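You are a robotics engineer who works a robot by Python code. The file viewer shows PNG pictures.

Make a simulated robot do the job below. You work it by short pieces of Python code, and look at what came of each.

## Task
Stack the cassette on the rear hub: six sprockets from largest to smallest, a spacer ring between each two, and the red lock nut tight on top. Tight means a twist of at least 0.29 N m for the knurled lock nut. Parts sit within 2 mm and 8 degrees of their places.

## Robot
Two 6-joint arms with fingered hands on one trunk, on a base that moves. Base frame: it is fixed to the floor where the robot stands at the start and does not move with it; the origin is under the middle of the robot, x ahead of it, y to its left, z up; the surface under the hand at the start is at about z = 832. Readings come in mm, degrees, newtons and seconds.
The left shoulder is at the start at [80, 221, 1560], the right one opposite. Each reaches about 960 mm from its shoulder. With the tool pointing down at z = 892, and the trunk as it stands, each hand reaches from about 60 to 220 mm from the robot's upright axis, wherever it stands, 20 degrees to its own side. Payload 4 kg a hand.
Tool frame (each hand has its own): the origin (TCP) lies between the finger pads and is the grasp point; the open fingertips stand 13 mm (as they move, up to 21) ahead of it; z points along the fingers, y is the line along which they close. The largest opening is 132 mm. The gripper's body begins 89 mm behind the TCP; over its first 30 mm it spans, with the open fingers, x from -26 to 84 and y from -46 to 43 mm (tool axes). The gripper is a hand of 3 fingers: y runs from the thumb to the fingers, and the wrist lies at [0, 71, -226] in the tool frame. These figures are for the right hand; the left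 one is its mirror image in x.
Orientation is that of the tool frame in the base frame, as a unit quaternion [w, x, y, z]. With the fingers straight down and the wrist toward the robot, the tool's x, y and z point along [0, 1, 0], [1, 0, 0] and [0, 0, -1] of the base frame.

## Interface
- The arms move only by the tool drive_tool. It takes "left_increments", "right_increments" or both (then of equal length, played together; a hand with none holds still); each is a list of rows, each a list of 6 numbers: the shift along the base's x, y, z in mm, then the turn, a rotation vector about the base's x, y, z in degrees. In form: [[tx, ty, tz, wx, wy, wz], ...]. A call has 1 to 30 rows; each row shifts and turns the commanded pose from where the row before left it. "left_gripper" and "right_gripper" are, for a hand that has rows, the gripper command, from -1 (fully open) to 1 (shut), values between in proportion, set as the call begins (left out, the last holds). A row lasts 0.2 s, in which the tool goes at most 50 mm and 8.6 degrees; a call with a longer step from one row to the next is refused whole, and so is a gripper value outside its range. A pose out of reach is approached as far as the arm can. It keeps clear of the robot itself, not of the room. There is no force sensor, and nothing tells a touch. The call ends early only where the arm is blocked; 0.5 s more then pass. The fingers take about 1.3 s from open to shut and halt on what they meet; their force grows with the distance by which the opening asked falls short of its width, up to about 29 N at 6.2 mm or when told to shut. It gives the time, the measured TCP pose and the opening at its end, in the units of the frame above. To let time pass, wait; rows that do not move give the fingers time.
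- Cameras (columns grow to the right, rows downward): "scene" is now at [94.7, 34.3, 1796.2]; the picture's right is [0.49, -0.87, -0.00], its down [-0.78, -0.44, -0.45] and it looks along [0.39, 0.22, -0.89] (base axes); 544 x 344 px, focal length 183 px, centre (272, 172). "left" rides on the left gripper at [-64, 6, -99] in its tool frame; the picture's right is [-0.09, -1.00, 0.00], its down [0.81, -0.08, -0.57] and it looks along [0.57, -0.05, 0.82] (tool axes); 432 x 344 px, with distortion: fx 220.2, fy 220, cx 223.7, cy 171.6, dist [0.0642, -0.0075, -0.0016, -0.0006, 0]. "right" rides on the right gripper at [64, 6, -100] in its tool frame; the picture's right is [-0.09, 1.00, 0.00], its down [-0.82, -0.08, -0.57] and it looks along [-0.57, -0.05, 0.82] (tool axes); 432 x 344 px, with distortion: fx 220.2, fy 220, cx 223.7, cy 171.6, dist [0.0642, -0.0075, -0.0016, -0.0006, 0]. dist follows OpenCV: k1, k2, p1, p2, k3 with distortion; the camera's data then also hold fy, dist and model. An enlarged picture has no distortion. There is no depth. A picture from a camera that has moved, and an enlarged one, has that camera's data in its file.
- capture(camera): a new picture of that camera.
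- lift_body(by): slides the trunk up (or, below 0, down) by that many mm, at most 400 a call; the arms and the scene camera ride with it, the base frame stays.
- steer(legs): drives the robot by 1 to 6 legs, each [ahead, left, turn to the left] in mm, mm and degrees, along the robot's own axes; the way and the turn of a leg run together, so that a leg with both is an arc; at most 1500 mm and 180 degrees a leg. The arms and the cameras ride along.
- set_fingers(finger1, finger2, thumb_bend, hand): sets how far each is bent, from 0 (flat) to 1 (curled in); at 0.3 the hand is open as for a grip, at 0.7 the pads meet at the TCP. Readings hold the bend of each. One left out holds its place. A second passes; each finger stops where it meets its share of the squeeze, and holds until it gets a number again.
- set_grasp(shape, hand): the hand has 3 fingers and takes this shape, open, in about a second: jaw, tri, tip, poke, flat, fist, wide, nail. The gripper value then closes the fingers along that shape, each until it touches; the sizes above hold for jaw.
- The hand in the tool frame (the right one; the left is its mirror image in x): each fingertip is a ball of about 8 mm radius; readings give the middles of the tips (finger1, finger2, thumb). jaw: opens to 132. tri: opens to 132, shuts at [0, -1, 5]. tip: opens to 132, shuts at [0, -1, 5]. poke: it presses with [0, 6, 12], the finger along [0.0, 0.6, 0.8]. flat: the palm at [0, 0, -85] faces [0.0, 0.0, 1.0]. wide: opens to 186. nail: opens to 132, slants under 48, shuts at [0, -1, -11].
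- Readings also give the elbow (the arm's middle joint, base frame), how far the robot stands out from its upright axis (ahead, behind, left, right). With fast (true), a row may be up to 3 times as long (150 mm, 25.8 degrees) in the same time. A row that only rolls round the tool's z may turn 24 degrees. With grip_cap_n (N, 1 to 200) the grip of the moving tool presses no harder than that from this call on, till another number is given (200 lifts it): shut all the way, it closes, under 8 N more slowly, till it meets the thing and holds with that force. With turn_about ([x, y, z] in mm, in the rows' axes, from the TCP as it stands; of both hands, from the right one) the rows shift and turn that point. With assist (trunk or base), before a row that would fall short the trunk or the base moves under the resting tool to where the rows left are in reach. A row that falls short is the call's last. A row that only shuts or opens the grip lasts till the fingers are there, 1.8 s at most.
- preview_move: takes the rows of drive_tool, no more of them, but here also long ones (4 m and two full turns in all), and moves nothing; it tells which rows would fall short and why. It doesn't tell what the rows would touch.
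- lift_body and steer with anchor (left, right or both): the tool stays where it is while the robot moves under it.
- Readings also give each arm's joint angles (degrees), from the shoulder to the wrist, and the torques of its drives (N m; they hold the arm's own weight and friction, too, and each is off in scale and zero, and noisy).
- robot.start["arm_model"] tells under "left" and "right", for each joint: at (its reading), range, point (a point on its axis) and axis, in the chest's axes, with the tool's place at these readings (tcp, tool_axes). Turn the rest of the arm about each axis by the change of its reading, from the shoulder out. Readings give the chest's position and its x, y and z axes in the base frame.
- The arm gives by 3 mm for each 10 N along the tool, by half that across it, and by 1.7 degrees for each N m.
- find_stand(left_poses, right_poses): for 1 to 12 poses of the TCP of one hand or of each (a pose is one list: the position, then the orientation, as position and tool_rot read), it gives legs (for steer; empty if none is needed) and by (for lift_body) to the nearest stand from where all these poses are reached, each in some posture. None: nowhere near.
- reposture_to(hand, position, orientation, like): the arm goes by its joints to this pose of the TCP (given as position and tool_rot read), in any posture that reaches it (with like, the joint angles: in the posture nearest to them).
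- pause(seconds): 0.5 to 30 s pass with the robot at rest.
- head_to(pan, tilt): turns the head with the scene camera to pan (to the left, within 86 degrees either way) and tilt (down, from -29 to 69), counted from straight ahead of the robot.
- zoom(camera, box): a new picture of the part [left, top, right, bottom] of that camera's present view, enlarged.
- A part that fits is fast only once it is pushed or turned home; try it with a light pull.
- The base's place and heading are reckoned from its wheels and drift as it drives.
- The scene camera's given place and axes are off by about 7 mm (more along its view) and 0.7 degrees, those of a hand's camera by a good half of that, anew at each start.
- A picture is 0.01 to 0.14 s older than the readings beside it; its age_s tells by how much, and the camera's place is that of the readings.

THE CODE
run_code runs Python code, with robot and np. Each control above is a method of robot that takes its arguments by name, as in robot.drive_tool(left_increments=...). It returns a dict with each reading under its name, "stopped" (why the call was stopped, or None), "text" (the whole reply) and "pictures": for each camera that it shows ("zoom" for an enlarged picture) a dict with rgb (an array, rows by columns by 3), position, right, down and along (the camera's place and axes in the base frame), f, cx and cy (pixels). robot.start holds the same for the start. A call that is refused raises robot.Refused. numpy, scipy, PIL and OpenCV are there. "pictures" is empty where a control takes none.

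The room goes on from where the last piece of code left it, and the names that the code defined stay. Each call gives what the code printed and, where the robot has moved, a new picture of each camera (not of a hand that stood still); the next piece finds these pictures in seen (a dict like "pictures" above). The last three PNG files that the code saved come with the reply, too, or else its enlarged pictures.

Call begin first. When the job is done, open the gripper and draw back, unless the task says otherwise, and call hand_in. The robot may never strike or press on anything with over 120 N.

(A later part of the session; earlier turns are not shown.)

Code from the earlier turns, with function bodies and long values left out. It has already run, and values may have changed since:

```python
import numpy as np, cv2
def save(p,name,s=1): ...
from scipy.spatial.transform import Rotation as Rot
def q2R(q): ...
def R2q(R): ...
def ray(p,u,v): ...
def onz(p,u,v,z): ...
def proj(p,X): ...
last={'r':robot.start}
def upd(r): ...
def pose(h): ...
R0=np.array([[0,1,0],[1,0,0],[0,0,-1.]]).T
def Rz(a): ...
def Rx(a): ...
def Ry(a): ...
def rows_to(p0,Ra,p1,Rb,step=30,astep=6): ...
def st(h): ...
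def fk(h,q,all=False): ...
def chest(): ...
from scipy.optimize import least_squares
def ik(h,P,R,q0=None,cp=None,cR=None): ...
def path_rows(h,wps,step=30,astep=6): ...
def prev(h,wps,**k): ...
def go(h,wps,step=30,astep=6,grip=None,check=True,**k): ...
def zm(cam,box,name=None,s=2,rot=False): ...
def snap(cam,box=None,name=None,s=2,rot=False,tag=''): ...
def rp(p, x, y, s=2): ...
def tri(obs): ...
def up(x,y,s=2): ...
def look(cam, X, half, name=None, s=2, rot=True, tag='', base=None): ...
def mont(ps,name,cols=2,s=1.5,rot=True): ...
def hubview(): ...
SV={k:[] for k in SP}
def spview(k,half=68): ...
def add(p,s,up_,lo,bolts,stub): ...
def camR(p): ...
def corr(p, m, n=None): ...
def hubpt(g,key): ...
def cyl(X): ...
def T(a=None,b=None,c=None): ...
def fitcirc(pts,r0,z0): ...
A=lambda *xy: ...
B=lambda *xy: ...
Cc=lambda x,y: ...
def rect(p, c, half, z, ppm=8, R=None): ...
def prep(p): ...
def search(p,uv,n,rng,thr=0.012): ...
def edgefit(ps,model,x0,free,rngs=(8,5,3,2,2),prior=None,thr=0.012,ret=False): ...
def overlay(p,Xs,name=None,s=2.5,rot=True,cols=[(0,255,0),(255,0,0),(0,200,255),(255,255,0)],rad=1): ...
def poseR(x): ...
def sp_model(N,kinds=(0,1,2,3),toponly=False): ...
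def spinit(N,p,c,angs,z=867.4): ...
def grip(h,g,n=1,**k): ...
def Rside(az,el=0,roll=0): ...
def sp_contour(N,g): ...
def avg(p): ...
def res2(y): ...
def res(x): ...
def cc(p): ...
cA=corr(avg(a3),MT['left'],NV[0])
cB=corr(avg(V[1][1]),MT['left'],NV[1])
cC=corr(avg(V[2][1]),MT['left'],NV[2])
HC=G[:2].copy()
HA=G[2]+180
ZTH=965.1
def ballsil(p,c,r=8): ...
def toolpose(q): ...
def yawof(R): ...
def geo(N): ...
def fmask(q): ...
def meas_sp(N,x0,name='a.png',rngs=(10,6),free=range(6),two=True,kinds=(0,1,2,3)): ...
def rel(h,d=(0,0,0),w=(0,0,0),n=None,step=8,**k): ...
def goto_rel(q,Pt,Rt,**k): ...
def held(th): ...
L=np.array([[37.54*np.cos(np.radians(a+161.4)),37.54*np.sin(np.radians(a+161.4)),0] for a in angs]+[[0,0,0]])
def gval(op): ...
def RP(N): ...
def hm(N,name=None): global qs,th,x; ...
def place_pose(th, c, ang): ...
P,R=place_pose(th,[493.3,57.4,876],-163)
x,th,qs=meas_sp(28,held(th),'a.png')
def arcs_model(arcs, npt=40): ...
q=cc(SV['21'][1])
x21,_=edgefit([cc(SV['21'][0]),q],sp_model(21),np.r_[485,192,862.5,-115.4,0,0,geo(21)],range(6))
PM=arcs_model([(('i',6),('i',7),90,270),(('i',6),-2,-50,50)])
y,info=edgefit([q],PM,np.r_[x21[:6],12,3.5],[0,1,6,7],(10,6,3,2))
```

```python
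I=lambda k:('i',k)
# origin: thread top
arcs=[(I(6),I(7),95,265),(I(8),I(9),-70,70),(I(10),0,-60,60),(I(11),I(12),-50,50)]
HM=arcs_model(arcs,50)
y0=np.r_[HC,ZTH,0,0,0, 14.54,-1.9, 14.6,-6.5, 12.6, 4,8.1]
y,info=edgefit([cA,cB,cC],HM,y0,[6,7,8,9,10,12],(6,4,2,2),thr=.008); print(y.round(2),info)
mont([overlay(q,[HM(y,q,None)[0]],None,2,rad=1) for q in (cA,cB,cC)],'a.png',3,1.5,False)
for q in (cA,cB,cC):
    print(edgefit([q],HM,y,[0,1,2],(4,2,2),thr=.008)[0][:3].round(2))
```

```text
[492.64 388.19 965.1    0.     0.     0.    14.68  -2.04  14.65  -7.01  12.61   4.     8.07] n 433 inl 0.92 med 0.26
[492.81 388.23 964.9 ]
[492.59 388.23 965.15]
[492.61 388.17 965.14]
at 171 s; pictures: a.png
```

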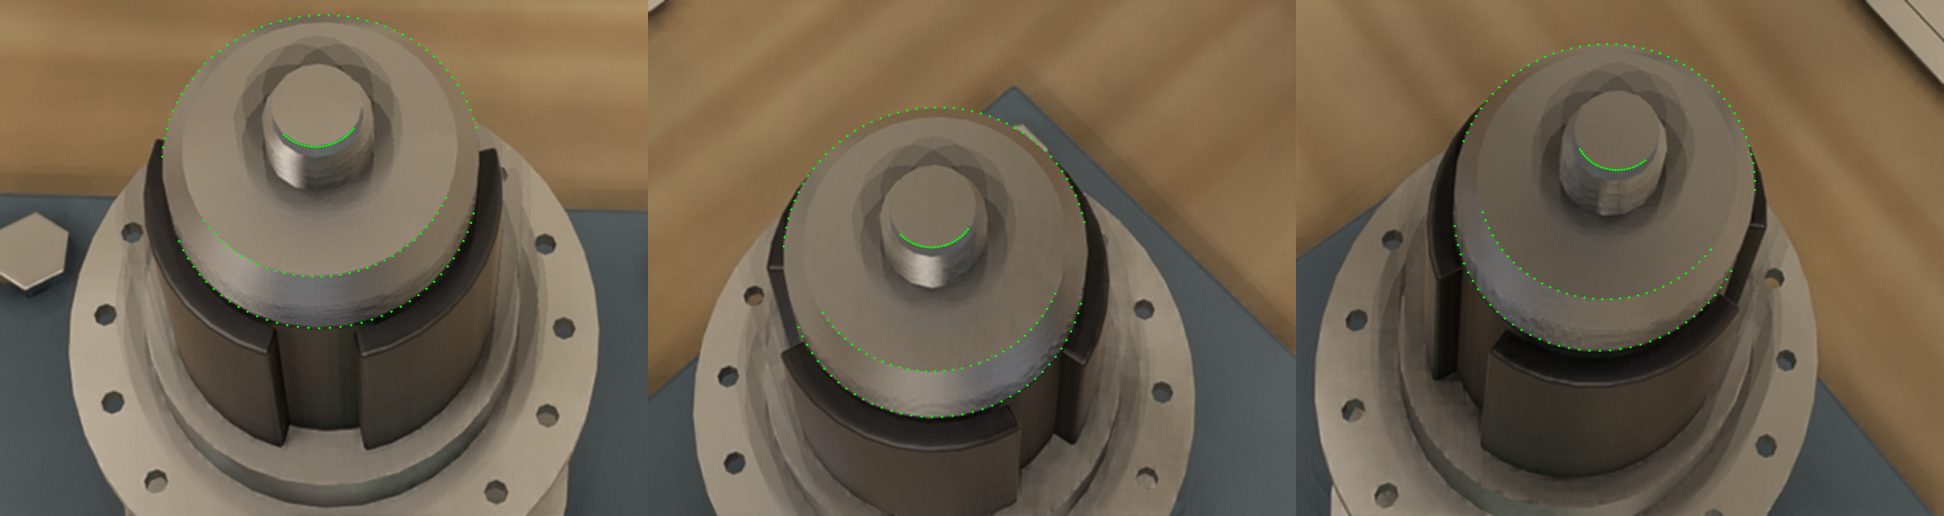

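```python
HY=y.copy()
PM=arcs_model([(11.85,3.3,90,270),(11.85,-2,-45,45)])
PM2=arcs_model([(11.85,3.3,90,270)])
def pegoff(q,x,zseat=None,c0=None):
    y=np.r_[x[:2] if c0 is None else c0,x[2] if zseat is None else zseat,0,0,0]
    y,info=edgefit([q],PM2,y,[0,1],(14,8,4,2)); print('   peg',y[:3].round(2),info,'part-peg',(x[:2]-y[:2]).round(2)); return y
def approach(N,x0,yaw,off,h0=25):
    global x,th,qs
    Rg=Rz(yaw)@R0; off=np.array(off,float)
    r=go('left',[(x0[:3]+[0,0,h0]-Rg@[off[0],off[1],0],Rg)],step=15,astep=5)
    assert r is not None
    x,th,qs=meas_sp(N,x0,None,two=False)
    goto_rel(qs[0],x[:3]-Rg@off+[0,0,7],Rg,step=5)
    x,th,qs=meas_sp(N,x,None,two=False)
    for k in range(3):
        goto_rel(qs[0],x[:3]-Rg@off,Rg,step=3)
        x,th,qs=meas_sp(N,x,None,two=False)
        e=th[0]-off
        if abs(e[2])<.4 and np.abs(e[:2]).max()<.7: break
x0=x.copy()
rel('left',[0,0,30],step=8)
approach(28,x0,-110,[0,1.8,1.9],32)
grip('left',gval(103),1,grip_cap_n=15)
x,th,qs=meas_sp(28,x); y=pegoff(qs[1],x)
```

```text
sp 28 [ 493.89   58.15  862.93 -163.38   -0.06   -0.12] n 643 inl 0.99 med 0.09 | in tool [-0.8   4.32 30.89] normal [ 0.004 -0.004  1.   ] yaw -109.8
 move [ -1.68  -2.21 -21.97] [ 0.2  -0.16 -0.19]
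sp 28 [ 493.88   57.66  862.42 -163.38    0.05   -0.14] n 646 inl 0.99 med 0.11 | in tool [-1.01  1.66 10.35] normal [0.002 0.004 1.   ] yaw -109.8
 move [-0.87  0.53 -8.46] [-0.3   0.13 -0.22]
sp 28 [ 493.78   57.38  862.85 -163.43    0.04   -0.12] n 649 inl 0.99 med 0.11 | in tool [0.08 1.58 0.36] normal [0.001 0.004 1.   ] yaw -109.8
 move [0.16 0.18 1.54] [-0.25  0.16 -0.2 ]
sp 28 [ 493.76   57.23  862.53 -163.39    0.02   -0.07] n 648 inl 0.99 med 0.11 | in tool [-0.54  2.29  1.13] normal [ 0.001 -0.008  1.   ] yaw -110.3
 move [-0.68 -0.28  0.79] [ 0.4  -0.16  0.27]
sp 28 [ 494.17   57.51  862.9  -163.37    0.04   -0.15] n 649 inl 0.98 med 0.11 | in tool [1.03 1.83 1.88] normal [0.004 0.001 1.   ] yaw -109.9
-0.5606060606060606 open 113.1 [[-10.7, 62.4, 6.2], [12.1, 63.7, 5.9], [0.5, -62.6, 5.5]] [0.37, 0.37, 0.36]
sp 28 [ 492.62   59.11  862.78 -163.24   -0.49   -0.13] n 745 inl 0.94 med 0.16 | in tool [-0.84  1.19  2.  ] normal [0.006 0.009 1.   ] yaw -109.9
   peg [492.78  57.75 862.78] n 40 inl 0.78 med 0.43 part-peg [-0.16  1.35]
at 180 s; pictures: scene, left, a.png
```

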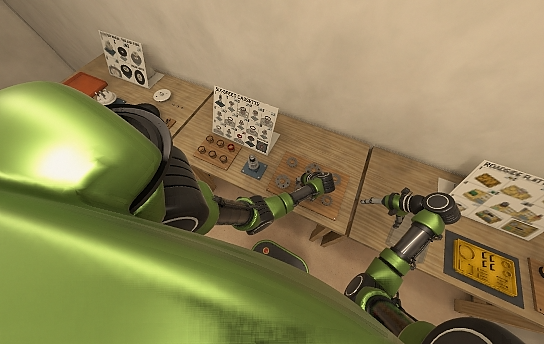

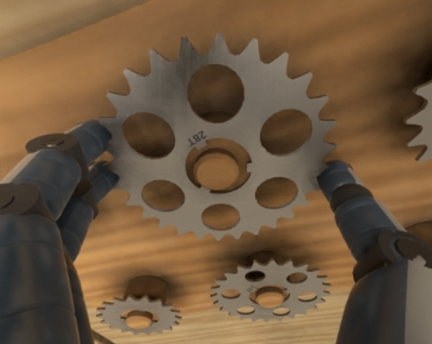

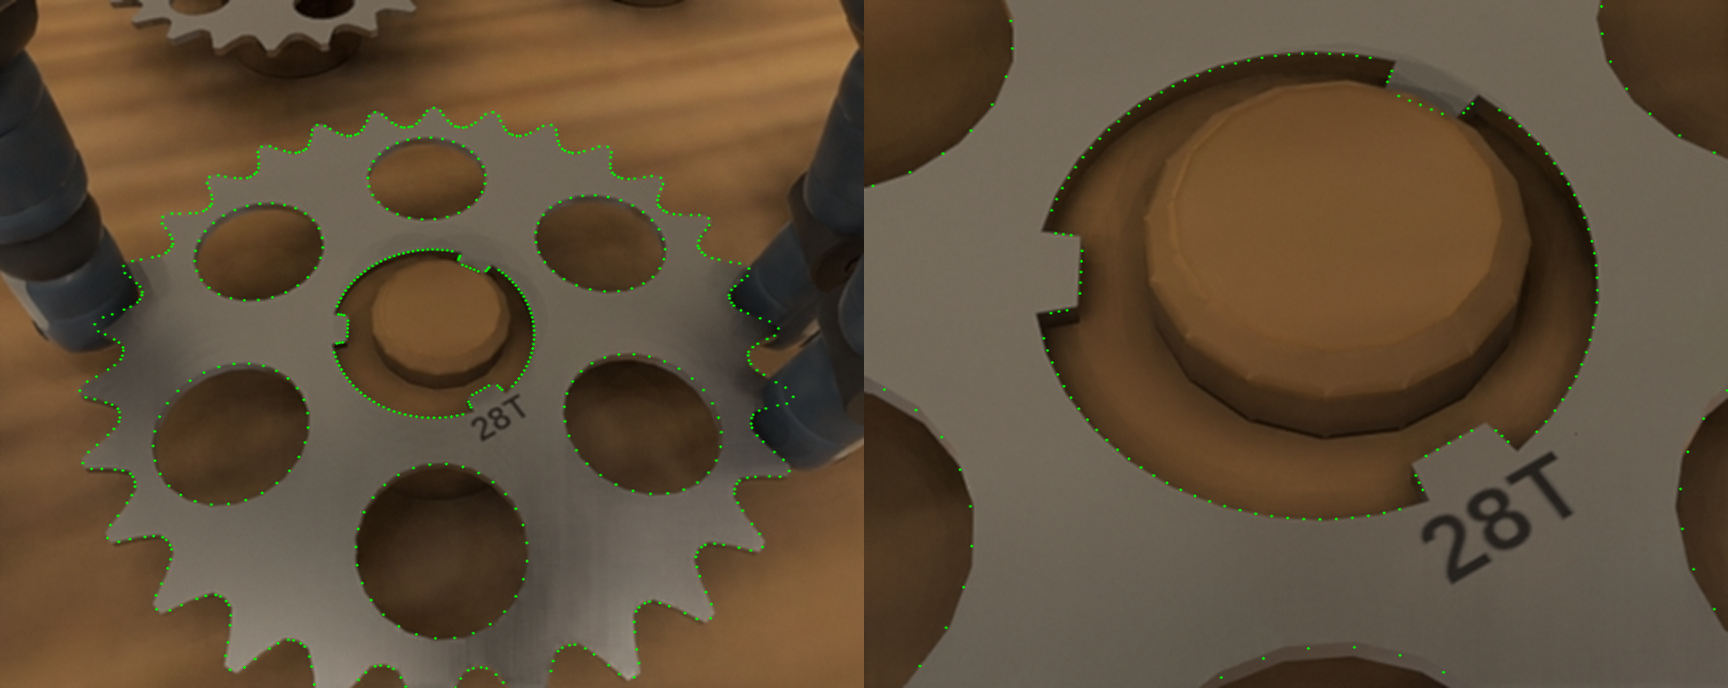

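```python
def lift(N,dxy=(0,0),steps=(1.5,2.5,3,4,12)):
    global x,th,qs
    t0=th[0].copy(); dxy=np.array(dxy,float)
    for dz in steps:
        rel('left',[dxy[0],dxy[1],dz],step=max(1,dz/3)); dxy*=0; hm(N)
        if np.linalg.norm(th[0]-t0)>.7: print('SLIP'); return False
    return True
ok=lift(28,(.4,-1.2))
if ok:
    P,R=place_pose(th,[HC[0],HC[1],990],HA)
    p0,R_=pose('left')
    r=go('left',[(p0+[0,0,60],R_),([490,200,1010],R),([P[0],P[1],1005],R),(P,R)],step=12,astep=3)
    hm(28,'a.png'); st('left')
```

```text
sp 28 [ 492.98   57.51  864.51 -163.31   -0.75   -0.77] n 592 inl 0.99 med 0.12 | in tool [-0.95  1.    2.05] normal [0.017 0.01  1.   ] yaw -109.9
   open 113.0 [[-10.7, 62.4, 6.2], [12.1, 63.7, 5.9], [0.5, -62.6, 5.5]]
sp 28 [ 492.97   58.1   865.24 -163.27   -0.73   -0.74] n 593 inl 0.99 med 0.12 | in tool [-0.94  1.    2.05] normal [0.017 0.01  1.   ] yaw -109.9
   open 113.0 [[-10.7, 62.4, 6.2], [12.1, 63.7, 5.9], [0.5, -62.6, 5.5]]
sp 28 [ 492.28   57.2   869.18 -163.27   -0.72   -0.78] n 594 inl 0.99 med 0.12 | in tool [-0.93  0.99  2.04] normal [0.017 0.01  1.   ] yaw -109.9
   open 113.0 [[-10.7, 62.4, 6.2], [12.1, 63.7, 5.9], [0.5, -62.6, 5.5]]
sp 28 [ 492.87   57.56  874.02 -163.27   -0.78   -0.78] n 593 inl 0.98 med 0.14 | in tool [-0.9   0.99  2.06] normal [0.017 0.009 1.   ] yaw -109.9
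   open 113.0 [[-10.7, 62.4, 6.2], [12.1, 63.7, 5.9], [0.5, -62.6, 5.5]]
sp 28 [ 492.69   57.44  886.94 -163.24   -0.75   -0.8 ] n 587 inl 0.98 med 0.12 | in tool [-0.94  0.99  2.06] normal [0.018 0.01  1.   ] yaw -109.9
   open 113.1 [[-10.7, 62.4, 6.2], [12.1, 63.7, 5.9], [0.5, -62.6, 5.5]]
sp 28 [ 491.8   389.68  990.47 -176.47    0.35    1.58] n 734 inl 0.82 med 0.30 | in tool [-1.32  0.69  1.55] normal [-0.004  0.022  1.   ] yaw -123.1
   open 111.4 [[-10.7, 62.4, 6.2], [12.0, 62.5, 5.6], [0.4, -63.1, 4.4]]
left t 192.9 p [493.1 389.5 991.5] z [-0.012  0.022 -1.   ] y [-0.546 -0.838 -0.012] open 111.4 q [15.6, 1.3, 0.0, 100.2, -27.8, -71.5, -137.3]
at 193 s; pictures: scene, left, a.png
```

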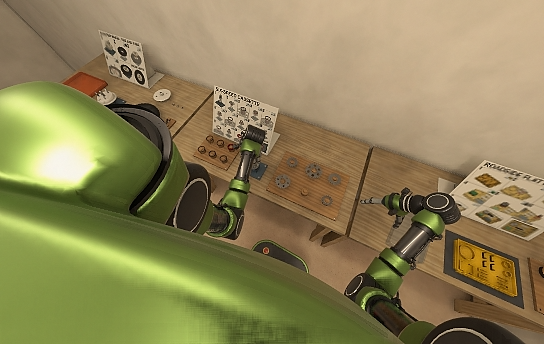

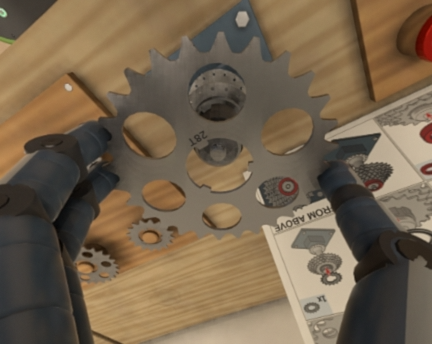

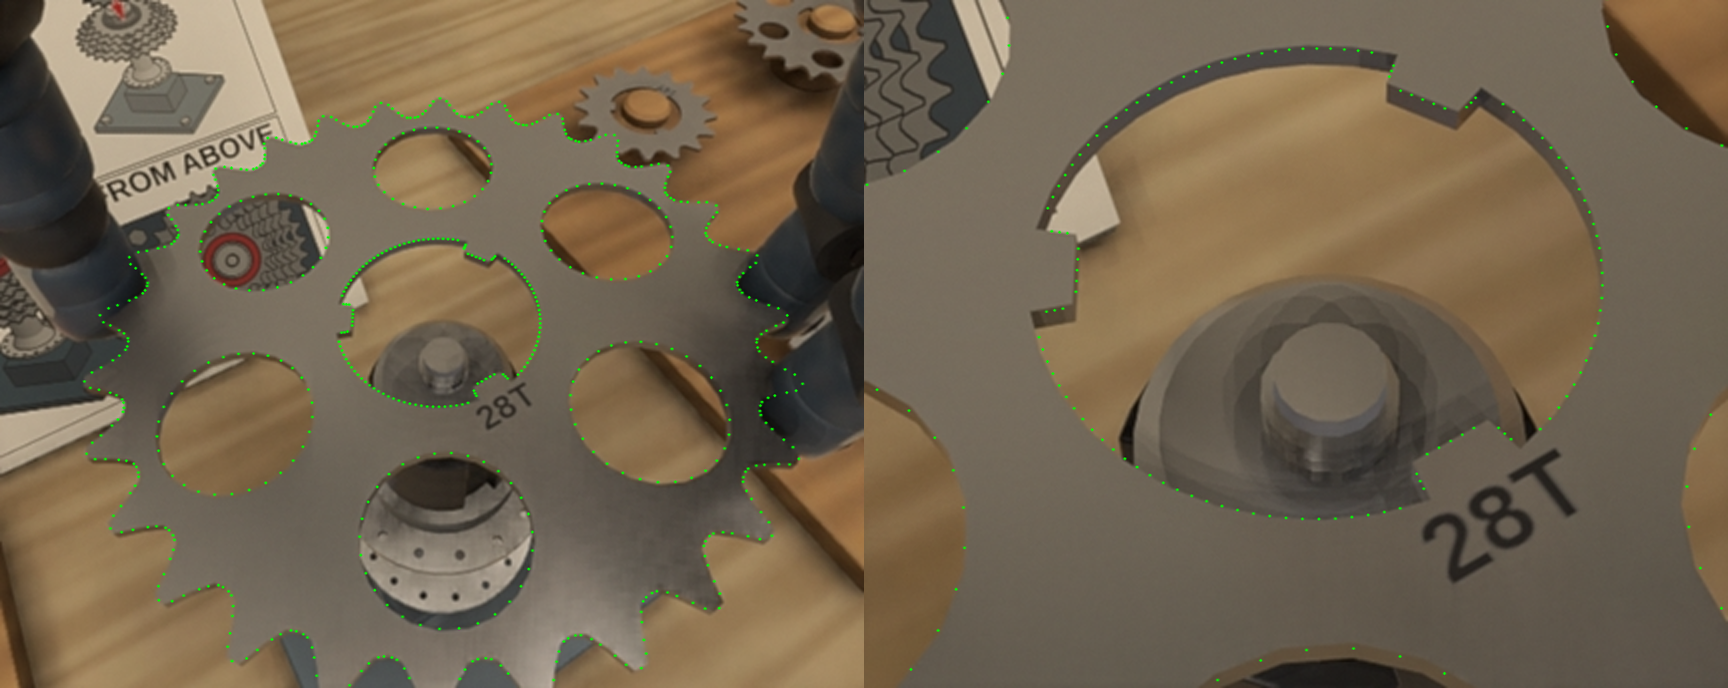

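```python
def occl_by_part(q,X,x,rin,thick,tabs=True):
    R=poseR(x); o=R.T@(q['position']-x[:3]); L=(X-x[:3])@R; vis=np.ones(len(X),bool)
    for zz in (0,-thick):
        t=(zz-o[2])/(L[:,2]-o[2]); H=o+t[:,None]*(L-o); r=np.hypot(H[:,0],H[:,1]); a=np.abs((np.degrees(np.arctan2(H[:,1],H[:,0]))+60)%120-60)
        blocked=(r>rin-.45)|((r>14.7)&(a<13)&tabs)
        vis&=~(blocked&(t<1))
    return vis
def occl_by_hub(q,X,hc):
    o=q['position']; vis=np.ones(len(X),bool)
    for dz,r in [(8,5.3),(4,5.3),(0,13.1),(-2,15.1),(-4.5,15.1),(-7,15.1),(-9.4,17.3),(-13,17.3),(-17,17.3),(-22,17.3),(-28,17.3)]:
        zz=hc[2]+dz; t=(zz-o[2])/(X[:,2]-o[2]); H=o+t[:,None]*(X-o)
        vis&=~((t<.998)&(np.hypot(*(H[:,:2]-hc[:2]).T)<r))
    return vis
def masked(M,fn):
    def m(x,p,aux):
        X,Tn,ok,a=M(x,p,aux)
        if aux is None: ok=ok&fn(p,X)
        return X,Tn,ok,a
    return m
def hubfit(q,x=None,rin=17.6,thick=2,tabs=True,sz=.35):
    M=HM if x is None else masked(HM,lambda p,X:occl_by_part(p,X,x,rin,thick,tabs))
    y,info=edgefit([q],M,HY,[0,1],(16,10,5),thr=.008)
    y,info=edgefit([q],M,y,[0,1,2],(4,2,2),thr=.008,prior=lambda y:np.array([(y[2]-ZTH)/sz*.5]))
    return y,info,M
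def align_sp(N,name='a.png'):
    global x,th,qs,yh
    x0=held(th); Rp=RP(N)
    qs=[fmask(cc(look('left',x0[:3],Rp+6))),fmask(cc(look('left',x0[:3]+[0,0,2],22)))]
    M=masked(sp_model(N,toponly=TOP),lambda p,X:occl_by_hub(p,X,HY[:3]))
    x,info=edgefit(qs[:1],M,np.r_[x0,geo(N)],[0,1,2],(6,4))
    x,info=edgefit(qs,M,x,range(6),(5,3,2,2))
    P,R=toolpose(qs[0]); th=(R.T@(x[:3]-P),R.T@poseR(x))
    yh,hi,HMm=hubfit(qs[1],x)
    e=x[:3]-yh[:3]
    print('off',e[:2].round(2),'top z %.2f'%(e[2]+ZTH),'ang %.2f'%((x[3]-HA+180)%360-180),'tilt',x[4:6].round(2),'| tool',th[0].round(2),'open',last['r']['left_opening'],'|',info,'| hub',(yh[:3]-HY[:3]).round(2),hi)
    if name:
        def vis(M,x,q): X,_,ok,_=M(x,q,None); return X[ok]
        mont([overlay(q,[vis(M,x,q),vis(HMm,yh,q)],None,2,rad=.8) for q in qs],name,2,2,False)
    return e+[0,0,ZTH]
TOP=False
def level_w(x,ang=None):
    return Rot.from_matrix(Rz(HA if ang is None else ang)@poseR(x).T).as_rotvec(degrees=True)
rel('left',[HC[0]-x[0],HC[1]-x[1],977-x[2]],level_w(x),step=3)
e=align_sp(28,None)
rel('left',[-e[0],-e[1],970-e[2]],step=2)
e=align_sp(28)
```

```text
off [-1.07  0.79] top z 979.55 ang 0.08 tilt [ 0.1  -0.48] | tool [-1.29  0.49  1.19] open 109.0 | n 728 inl 0.81 med 0.29 | hub [ 1.88 -0.7  -2.24] n 54 inl 0.57 med 0.53
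off [ 1.42 -1.12] top z 967.26 ang 0.06 tilt [ 0.22 -0.54] | tool [-1.29  0.5   1.11] open 109.1 | n 730 inl 0.83 med 0.25 | hub [-0.53  1.02  0.33] n 96 inl 0.93 med 0.21
at 196 s; pictures: scene, left, a.png
```

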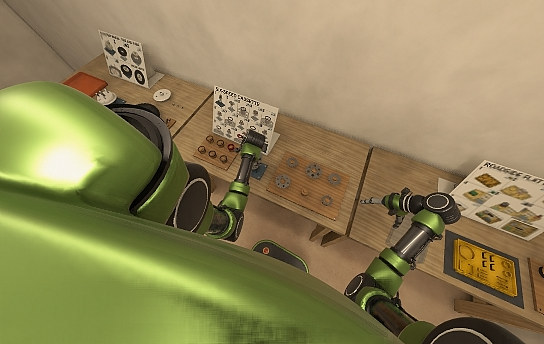

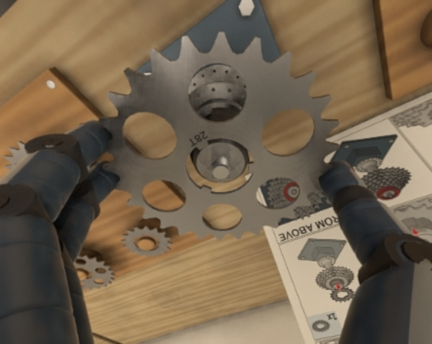

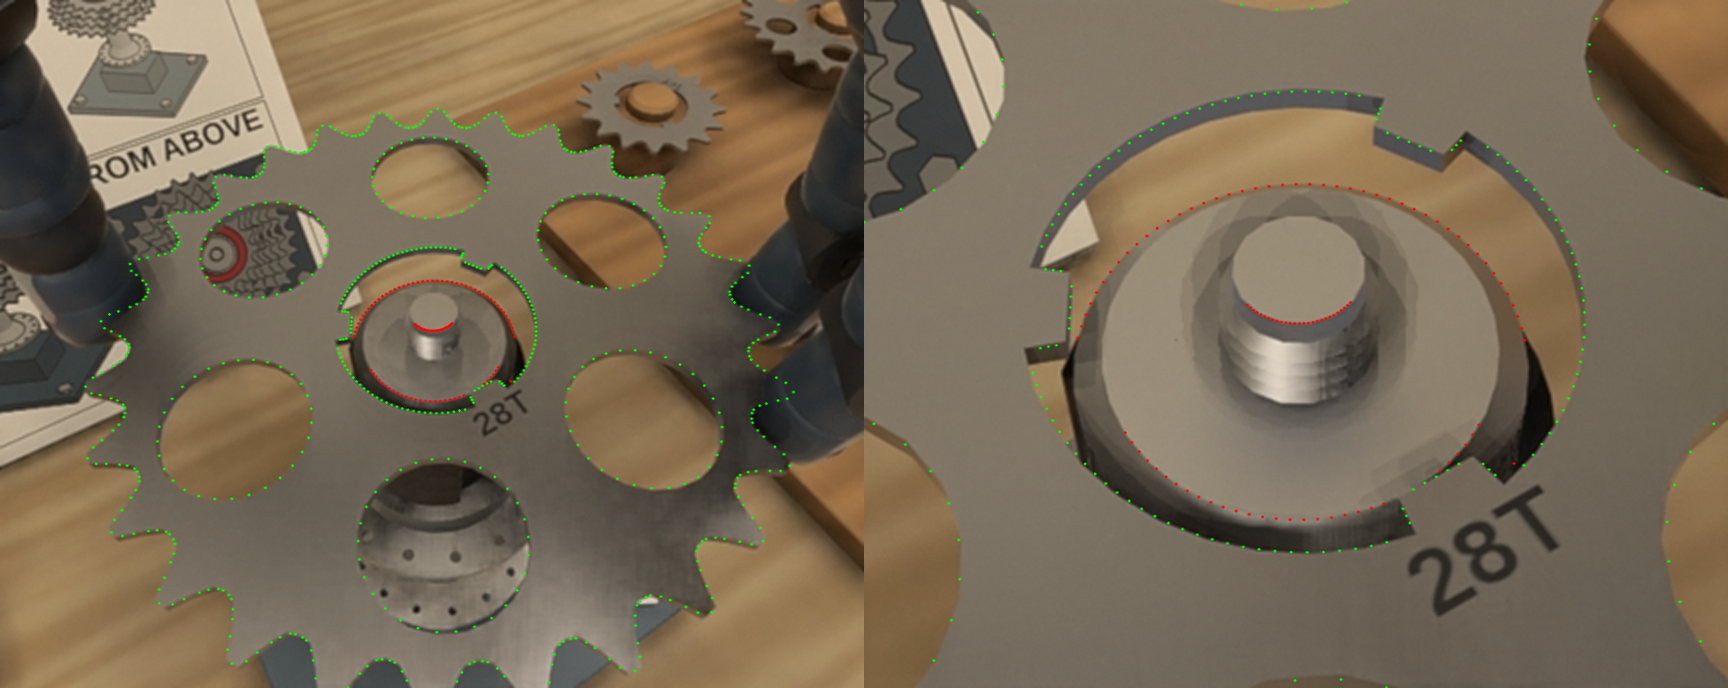

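```python
def hubfit(q,x=None,rin=17.6,thick=2,tabs=True,sz=.35):
    M=HM if x is None else masked(HM,lambda p,X:occl_by_part(p,X,x,rin,thick,tabs))
    y,info=edgefit([q],M,HY,[0,1],(16,10,5),thr=.008)
    y,info=edgefit([q],M,y,[0,1,2],(4,2,2),thr=.008,prior=lambda y:np.full(25,(y[2]-ZTH)/sz*.12))
    return y,info,M
for k in range(5):
    d=[-e[0],-e[1],968-e[2]]; print('cmd',np.round(d,2))
    rel('left',d,n=2)
    e=align_sp(28,None)
    if np.hypot(*e[:2])<.25: break
e=align_sp(28)
```

```text
cmd [-1.42  1.12  0.74]
off [0.25 0.57] top z 968.11 ang 0.11 tilt [ 0.15 -0.49] | tool [-1.3   0.49  1.08] open 109.1 | n 726 inl 0.85 med 0.28 | hub [ 0.38 -0.17  0.39] n 134 inl 0.98 med 0.18
cmd [-0.25 -0.57 -0.11]
off [-0.44  0.21] top z 967.87 ang 0.05 tilt [ 0.15 -0.54] | tool [-1.28  0.51  1.11] open 109.1 | n 734 inl 0.85 med 0.25 | hub [ 0.12 -0.2  -0.2 ] n 135 inl 0.92 med 0.15
cmd [ 0.44 -0.21  0.13]
off [-1.2  -0.78] top z 967.90 ang 0.10 tilt [ 0.2  -0.46] | tool [-1.32  0.51  1.11] open 109.1 | n 730 inl 0.84 med 0.26 | hub [-0.02  0.19 -0.18] n 131 inl 0.97 med 0.11
cmd [1.2  0.78 0.1 ]
off [1.36 0.19] top z 967.96 ang 0.09 tilt [-0.02 -0.41] | tool [-1.29  0.48  1.35] open 110.4 | n 730 inl 0.84 med 0.26 | hub [-0.06  0.02 -0.1 ] n 122 inl 0.93 med 0.12
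cmd [-1.36 -0.19  0.04]
off [-0.5   0.54] top z 967.99 ang 0.09 tilt [-0.03 -0.31] | tool [-1.31  0.47  1.4 ] open 110.5 | n 728 inl 0.82 med 0.28 | hub [ 0.12 -0.15 -0.42] n 136 inl 0.92 med 0.15
off [-0.49  0.54] top z 967.97 ang 0.10 tilt [-0.03 -0.32] | tool [-1.3   0.46  1.41] open 110.5 | n 727 inl 0.82 med 0.28 | hub [ 0.12 -0.15 -0.42] n 136 inl 0.92 med 0.14
at 200 s; pictures: scene, a.png
```

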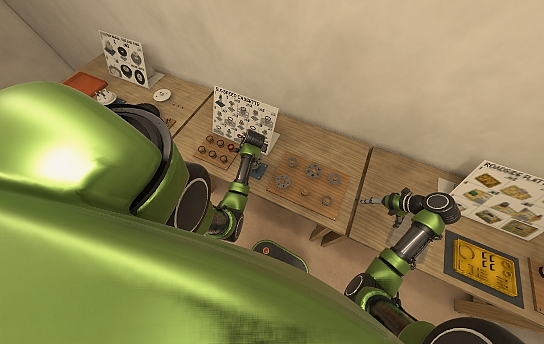

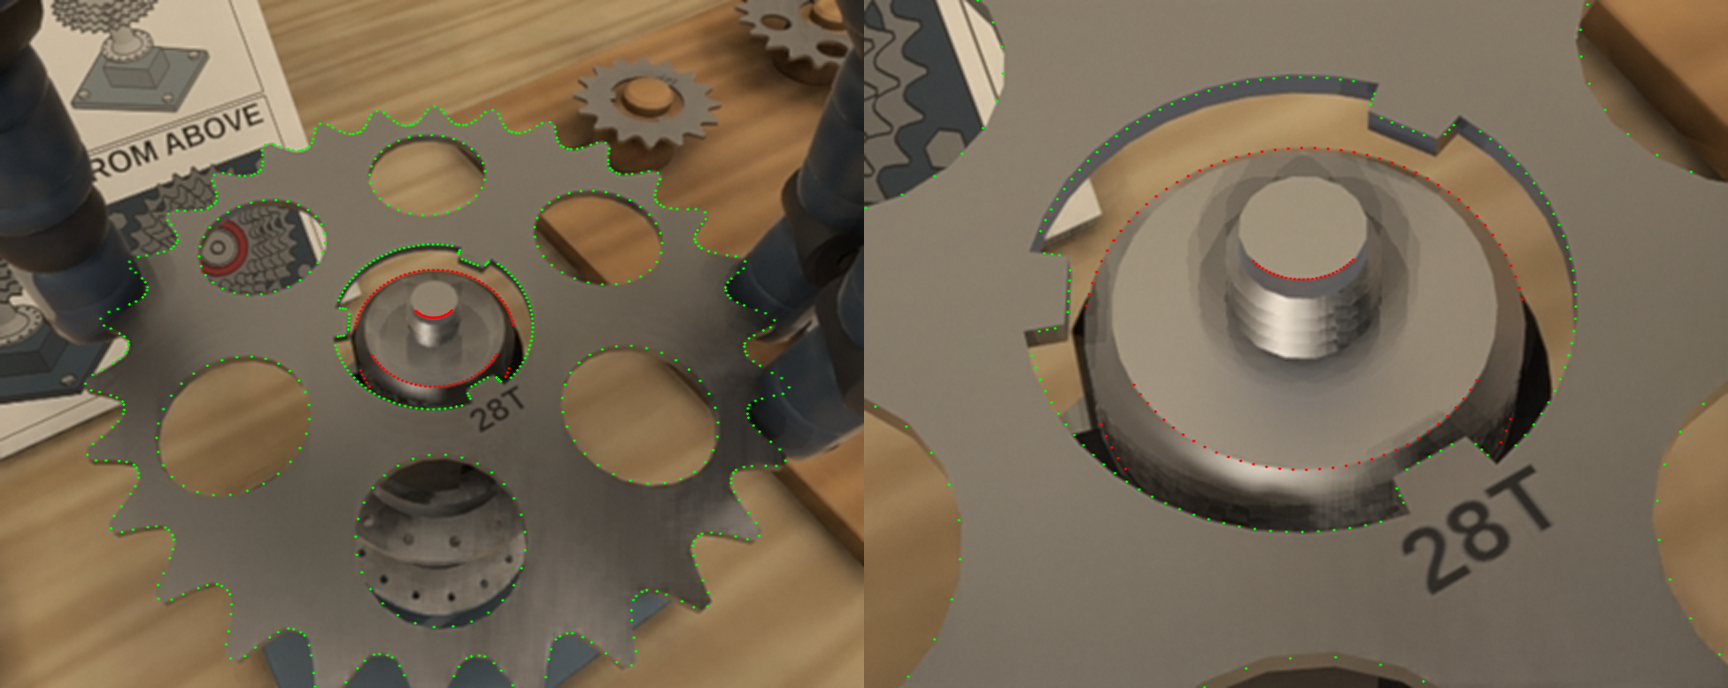

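```python
for d,n in [([0,0,0],1),([0,0,0],3),([0,0,1],1),([0,0,-1],1),([0,0,1],5),([0,0,-1],5),([0.1,0,0],1),([0.1,0,0],1),([0.1,0,0],1)]:
    r=rel('left',d,n=n); print(d,n,r['t'],r['left_position'],r['chest position'],end=' ')
    e=align_sp(28,None)
```

```text
[0, 0, 0] 1 199.9 [492.8, 387.9, 969.4] [3.4, 0.5, 1560.9] off [-0.65  0.64] top z 968.02 ang 0.10 tilt [-0.03 -0.31] | tool [-1.3   0.46  1.41] open 110.5 | n 734 inl 0.83 med 0.26 | hub [ 0.19 -0.25 -0.47] n 139 inl 0.94 med 0.16
[0, 0, 0] 3 200.6 [492.7, 387.9, 969.3] [3.4, 0.5, 1560.9] off [-0.69  0.57] top z 967.97 ang 0.08 tilt [-0.06 -0.31] | tool [-1.3   0.47  1.4 ] open 110.5 | n 735 inl 0.83 med 0.26 | hub [ 0.17 -0.19 -0.46] n 138 inl 0.96 med 0.16
[0, 0, 1] 1 200.9 [492.7, 387.9, 969.4] [3.4, 0.5, 1560.9] off [-0.67  0.58] top z 967.97 ang 0.09 tilt [-0.05 -0.34] | tool [-1.29  0.46  1.41] open 110.5 | n 732 inl 0.84 med 0.25 | hub [ 0.16 -0.2  -0.41] n 137 inl 0.96 med 0.14
[0, 0, -1] 1 201.2 [492.8, 387.9, 969.4] [3.4, 0.5, 1560.9] off [-0.67  0.58] top z 967.99 ang 0.10 tilt [-0.03 -0.32] | tool [-1.3   0.46  1.4 ] open 110.5 | n 735 inl 0.84 med 0.27 | hub [ 0.2  -0.19 -0.42] n 137 inl 0.94 med 0.15
[0, 0, 1] 5 202.3 [492.9, 387.5, 969.3] [3.4, 0.5, 1560.9] off [-0.48  0.16] top z 967.94 ang 0.08 tilt [-0.07 -0.31] | tool [-1.3   0.47  1.41] open 110.5 | n 733 inl 0.82 med 0.27 | hub [ 0.16 -0.18 -0.43] n 135 inl 0.95 med 0.16
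[0, 0, -1] 5 203.5 [494.8, 387.1, 970.9] [3.4, 0.5, 1560.9] off [-0.39  0.  ] top z 968.15 ang 0.07 tilt [-0.08 -0.33] | tool [-1.29  0.49  1.39] open 110.5 | n 723 inl 0.83 med 0.27 | hub [ 0.82 -0.76  0.98] n 135 inl 0.96 med 0.28
[0.1, 0, 0] 1 203.8 [494.7, 387.1, 970.7] [3.4, 0.5, 1560.9] off [-0.45 -0.06] top z 967.86 ang 0.06 tilt [-0.1  -0.31] | tool [-1.29  0.5   1.41] open 110.5 | n 722 inl 0.83 med 0.27 | hub [ 0.77 -0.7   1.05] n 135 inl 0.97 med 0.25
[0.1, 0, 0] 1 204.1 [494.5, 387.5, 970.7] [3.4, 0.5, 1560.9] off [ 0.16 -0.77] top z 967.73 ang 0.07 tilt [-0.08 -0.33] | tool [-1.29  0.49  1.39] open 110.5 | n 726 inl 0.83 med 0.27 | hub [-0.04  0.41  1.25] n 93 inl 0.58 med 0.43
[0.1, 0, 0] 1 204.4 [494.4, 387.6, 970.8] [3.4, 0.5, 1560.9] off [-0.77  0.46] top z 968.00 ang 0.07 tilt [-0.07 -0.33] | tool [-1.29  0.49  1.39] open 110.5 | n 725 inl 0.84 med 0.27 | hub [ 0.84 -0.72  1.03] n 137 inl 0.96 med 0.25
at 204 s; pictures: scene, 511_zoom.png, 514_zoom.png, 516_zoom.png
```

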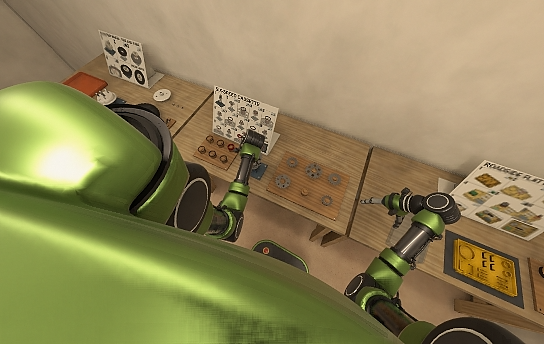

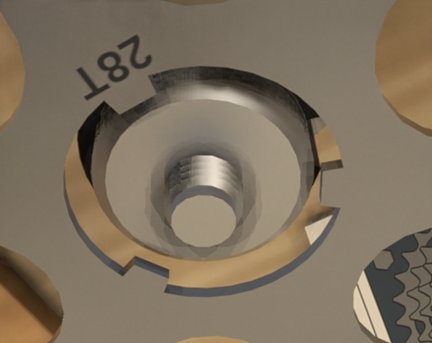

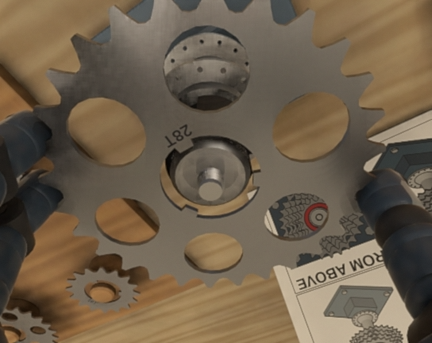

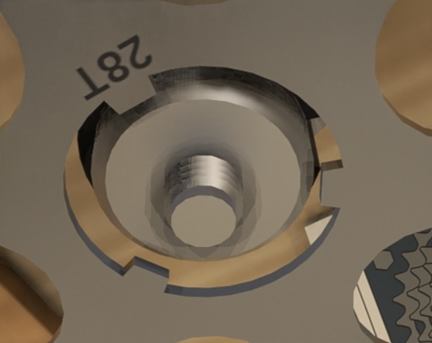

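```python
def hubfit(q,x=None,rin=17.6,thick=2,tabs=True,sz=.5):
    M=HM if x is None else masked(HM,lambda p,X:occl_by_part(p,X,x,rin,thick,tabs))
    y,info=edgefit([q],M,HY,[0,1],(16,10,5),thr=.008)
    y,info=edgefit([q],M,y,[0,1,2],(6,4,3,2,2),thr=.008,prior=lambda y:np.full(25,(y[2]-ZTH)/sz*.05))
    return y,info,M
e=align_sp(28,None)
rel('left',[-e[0]*.7,-e[1]*.7,-4],step=1); e=align_sp(28,None)
rel('left',[-e[0]*.5,-e[1]*.5,960.5-e[2]],step=1); e=align_sp(28)
```

```text
off [ 0.97 -1.18] top z 965.58 ang 0.07 tilt [-0.07 -0.33] | tool [-1.29  0.49  1.39] open 110.5 | n 727 inl 0.84 med 0.27 | hub [-0.9   0.92  3.45] n 95 inl 0.66 med 0.40
off [0.04 1.05] top z 964.61 ang -0.08 tilt [-1.3  -2.08] | tool [-1.28  0.59  1.24] open 110.5 | n 720 inl 0.84 med 0.25 | hub [-0.14 -0.    0.49] n 147 inl 0.95 med 0.17
off [-0.76 -0.1 ] top z 960.14 ang -0.35 tilt [-3.15 -2.9 ] | tool [-1.22  1.1   1.3 ] open 102.4 | n 309 inl 0.54 med 0.63 | hub [ 0.32  0.18 -0.35] n 143 inl 0.88 med 0.17
at 207 s; pictures: scene, left, a.png
```

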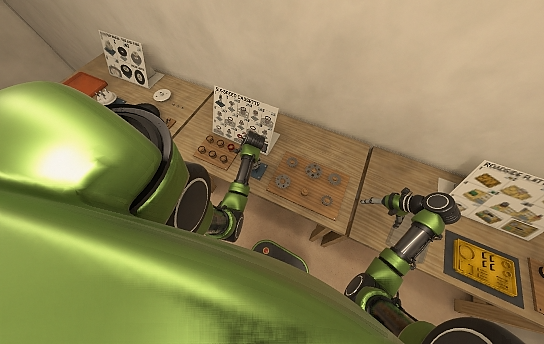

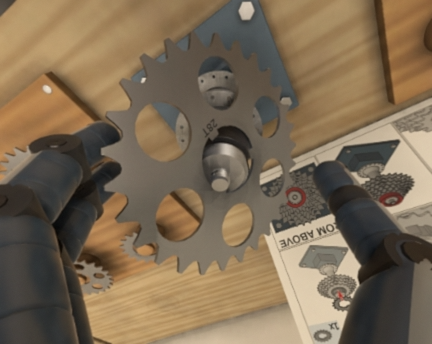

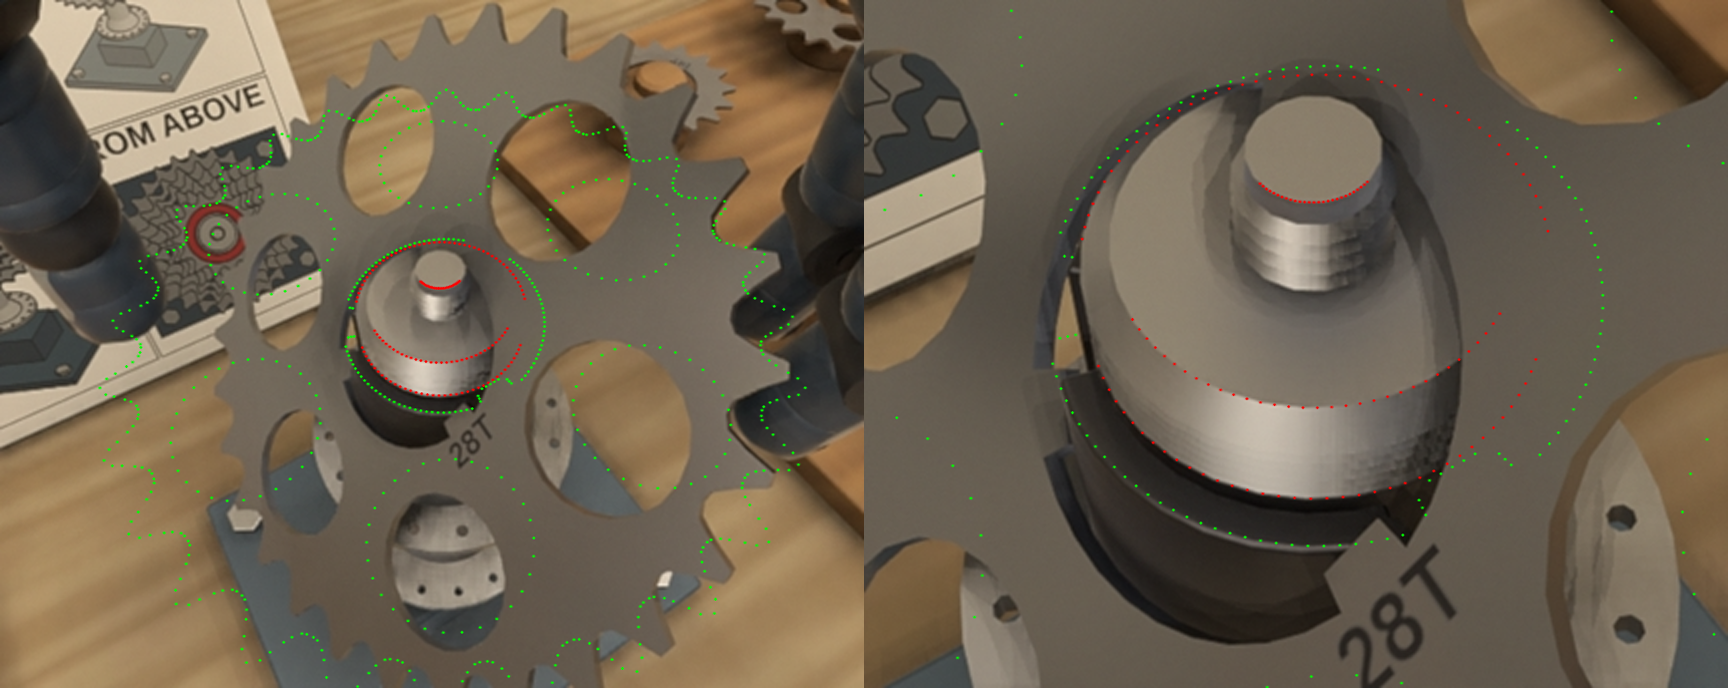

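```python
print(last['r']['left_fingertips'],last['r']['left_opening'])
q=qs[0]
save(q['rgb'][::-1,::-1],'a.png',2.5)
pts2=[(388,150),(560,180),(607,428),(448,570),(302,470),(285,290)]
uv=np.array([rp(q,*p_,2) for p_ in pts2])
best=None
for t0 in [(-30,20),(-30,-20),(30,20),(-40,0)]:
    s=least_squares(lambda y:(proj(q,L[:6]@poseR(y).T+y[:3])-uv).ravel(),[492,390,958,-176,*t0]); print(s.x.round(1),np.abs(s.fun).max())
    if best is None or s.cost<best.cost: best=s
q2=fmask(cc(look('left',best.x[:3],70)))
x,info=edgefit([q2],sp_model(28),np.r_[best.x,geo(28)],range(6),(6,4,3,2)); print(x[:6].round(2),info,poseR(x)[:,2])
overlay(q2,[sp_model(28)(x,q2,None)[0]],'a.png',2.5)
P,R=toolpose(q2)
for t in last['r']['left_fingertips']:
    X=P+R@t; l=poseR(x).T@(X-x[:3]); print(X.round(1),np.hypot(*l[:2]).round(1),l.round(1))
tabs=np.array([Rz(a)@[15.1,0,0] for a in (0,120,240)])@poseR(x).T+x[:3]
for X in tabs: print(cyl(X))
look('scene',x[:3],110,'b.png',2,False);
```

```text
[[-12.3, 59.0, 4.3], [11.9, 58.8, 6.6], [0.0, -60.3, 4.4]] 102.4
[ 491.1  394.5  956.9 -178.1  -45.8   -4.7] 1.0205398946980893
[ 491.1  394.5  956.9 -178.1  -45.8   -4.7] 1.0205391437236528
[ 491.1  394.5  956.9 -178.1  -45.8   -4.7] 1.020539730056015
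[ 491.1  394.5  956.9 -178.1  -45.8   -4.7] 1.0205402134280348
[ 491.76  395.18  956.8  -178.05  -46.05   -4.34] n 604 inl 0.87 med 0.23 [-0.06782672  0.71925443  0.69142795]
[451.4 345.8 955.5] 54.2 [ 42.9  33.1 -33.7]
[471.9 332.8 953.4] 46.9 [ 23.2  40.7 -45.9]
[526.7 439.1 957.9] 47.5 [-37.2 -29.4  30. ]
[ 17.1  155.19 956.14]
[  6.93 342.43 966.55]
[ 17.71  64.58 947.69]
at 207 s; pictures: a.png, b.png
```

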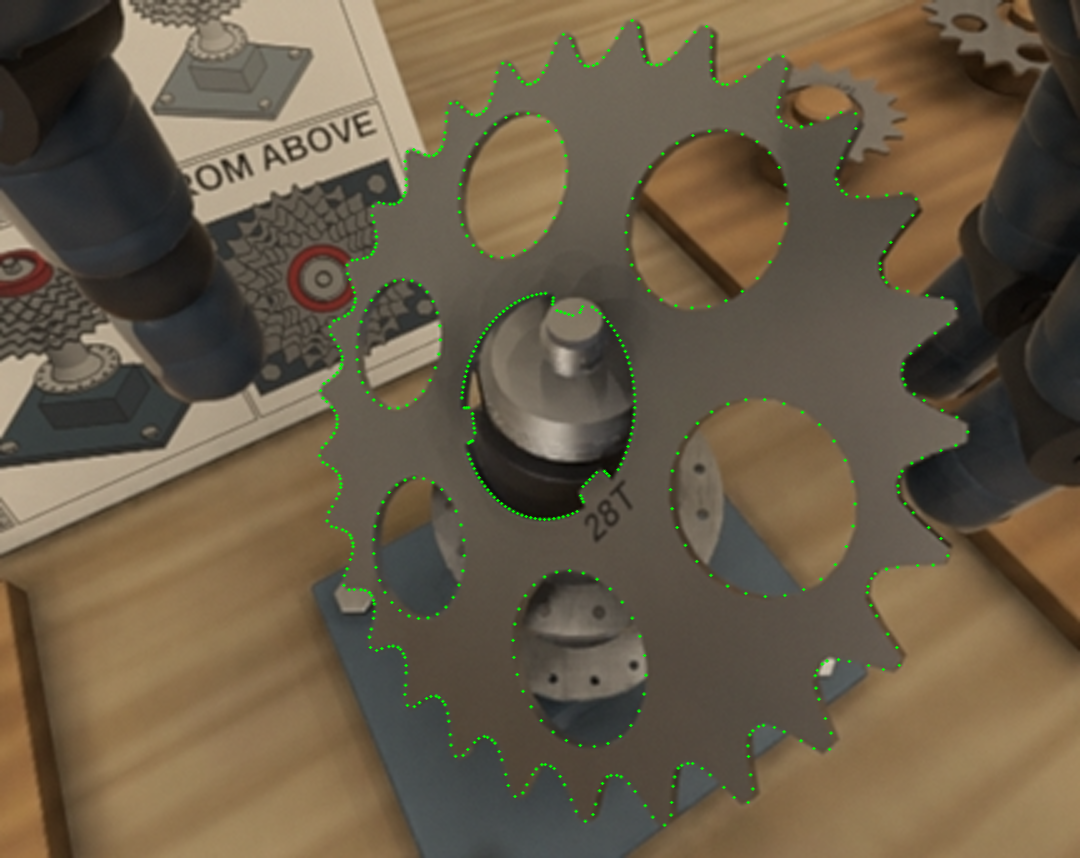

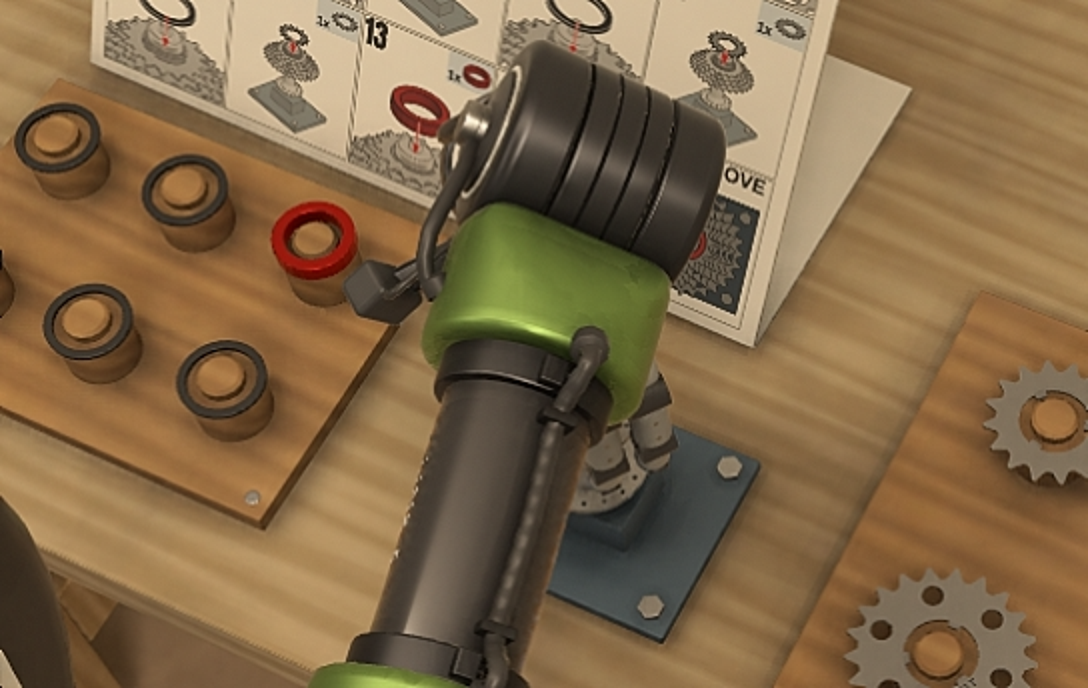

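```python
X28=x.copy(); n=poseR(X28)[:,2]; Rt=Rot.from_rotvec([X28[4],X28[5],0],degrees=True).as_matrix()
for yaw in range(-170,-40,12):
    R=Rt@Rz(yaw)@R0; P=X28[:3]+n*3; q_,e1=ik('left',P,R)
    q2_,e2=ik('left',P+n*45,R,q0=q_)
    tips=np.array([[-12,68,5],[12,68,5],[0,-69,4],[-64,6,-99],[0,71,-226]])@R.T+P
    print(yaw,q_.round(),round(e1,1),q2_[4:].round(),round(e2,1),tips.round().tolist())
```

```text
-170 [  37.    8.    0.   86.   32.  -70. -172.] 101.0 [  35.  -76. -172.] 102.4 [[423.0, 392.0, 951.0], [427.0, 375.0, 968.0], [560.0, 405.0, 952.0], [470.0, 511.0, 982.0], [406.0, 549.0, 1119.0]]
-158 [  39.    9.    0.   82.   33.  -71. -172.] 63.9 [  34.  -77. -172.] 65.1 [[424.0, 382.0, 961.0], [432.0, 367.0, 978.0], [556.0, 414.0, 942.0], [457.0, 507.0, 984.0], [410.0, 540.0, 1130.0]]
-146 [  40.   11.    0.   77.   33.  -72. -172.] 27.0 [  34.  -78. -172.] 28.0 [[428.0, 372.0, 971.0], [441.0, 359.0, 987.0], [550.0, 423.0, 932.0], [446.0, 502.0, 989.0], [416.0, 531.0, 1140.0]]
-134 [  41.   13.    0.   74.   31.  -73. -168.] 0.0 [  31.  -79. -169.] 0.0 [[435.0, 364.0, 981.0], [452.0, 353.0, 994.0], [541.0, 430.0, 924.0], [436.0, 495.0, 995.0], [426.0, 523.0, 1149.0]]
-122 [  40.   14.    0.   74.   23.  -76. -155.] 0.0 [  24.  -81. -157.] 0.0 [[444.0, 357.0, 989.0], [464.0, 349.0, 1000.0], [530.0, 436.0, 916.0], [428.0, 487.0, 1003.0], [437.0, 517.0, 1156.0]]
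-110 [  38.   15.    0.   74.   16.  -80. -143.] 0.0 [  17.  -85. -145.] 0.0 [[456.0, 351.0, 996.0], [478.0, 346.0, 1004.0], [517.0, 440.0, 911.0], [423.0, 478.0, 1011.0], [450.0, 513.0, 1161.0]]
-98 [  37.   16.    0.   72.   10.  -85. -132.] 0.0 [  11.  -89. -134.] 0.0 [[469.0, 348.0, 1001.0], [492.0, 346.0, 1005.0], [503.0, 442.0, 908.0], [421.0, 469.0, 1021.0], [464.0, 511.0, 1165.0]]
-86 [  36.   18.    0.   69.    6.  -90. -122.] 0.0 [   6.  -94. -124.] 0.0 [[483.0, 346.0, 1004.0], [507.0, 348.0, 1005.0], [489.0, 442.0, 906.0], [421.0, 459.0, 1031.0], [479.0, 511.0, 1166.0]]
-74 [  35.   21.    0.   65.    2.  -96. -112.] 0.0 [   2. -100. -115.] 0.0 [[497.0, 346.0, 1005.0], [520.0, 352.0, 1002.0], [475.0, 440.0, 907.0], [424.0, 451.0, 1040.0], [494.0, 513.0, 1166.0]]
-62 [  35.   24.    0.   61.    0. -101. -103.] 0.0 [  -1. -105. -106.] 0.0 [[511.0, 349.0, 1004.0], [533.0, 357.0, 997.0], [461.0, 436.0, 910.0], [430.0, 442.0, 1049.0], [508.0, 517.0, 1162.0]]
-50 [  34.   27.    0.   55.   -1. -106.  -93.] 0.0 [  -2. -110.  -97.] 0.0 [[525.0, 353.0, 1001.0], [543.0, 364.0, 991.0], [449.0, 430.0, 915.0], [438.0, 435.0, 1057.0], [520.0, 523.0, 1157.0]]
at 207 s; pictures: none, as the robot has not moved
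```

```python
grip('left',-1,1)
p0,R_=pose('left')
Rg=Rt@Rz(-112)@R0
r=go('left',[(p0+[0,0,90],R_),(X28[:3]+n*65,Rg),(X28[:3]+n*30,Rg)],step=12,astep=4)
st('left')
x,th,qs=meas_sp(28,X28,None,two=False)
off=np.array([-.6,1.0,2.9])
goto_rel(qs[0],x[:3]-Rg@off+n*9,Rg,step=4)
x,th,qs=meas_sp(28,x,None,two=False)
goto_rel(qs[0],x[:3]-Rg@off,Rg,step=3)
x,th,qs=meas_sp(28,x)
```

```text
-1 open 131.2 [[-11.7, 73.7, 5.6], [12.5, 73.6, 3.5], [0.6, -74.5, 4.4]] [0.3, 0.3, 0.28]
left t 213.8 p [489.3 416.8 975.9] z [ 0.07  -0.719 -0.691] y [-0.396 -0.656  0.643] open 131.3 q [40.6, 15.4, 0.0, 76.1, 17.6, -82.7, -146.0]
sp 28 [ 490.28  394.56  956.79 -178.15  -46.24   -4.33] n 631 inl 0.86 med 0.26 | in tool [-0.54  1.27 29.66] normal [-0.001  0.004  1.   ] yaw -121.1
 move [  1.23 -12.97 -12.08] [ 0.02 -0.08 -0.28]
sp 28 [ 490.45  394.09  957.43 -178.03  -46.26   -4.45] n 636 inl 0.85 med 0.23 | in tool [-0.09 -1.06 11.79] normal [ 0.    -0.005  1.   ] yaw -121.9
 move [ 1.89 -5.24 -7.23] [0.47 0.11 0.15]
sp 28 [ 491.08  395.54  958.05 -178.05  -46.31   -4.3 ] n 758 inl 0.78 med 0.29 | in tool [-0.42  1.72  2.5 ] normal [0.002 0.005 1.   ] yaw -121.7
at 216 s; pictures: scene, left, a.png
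```

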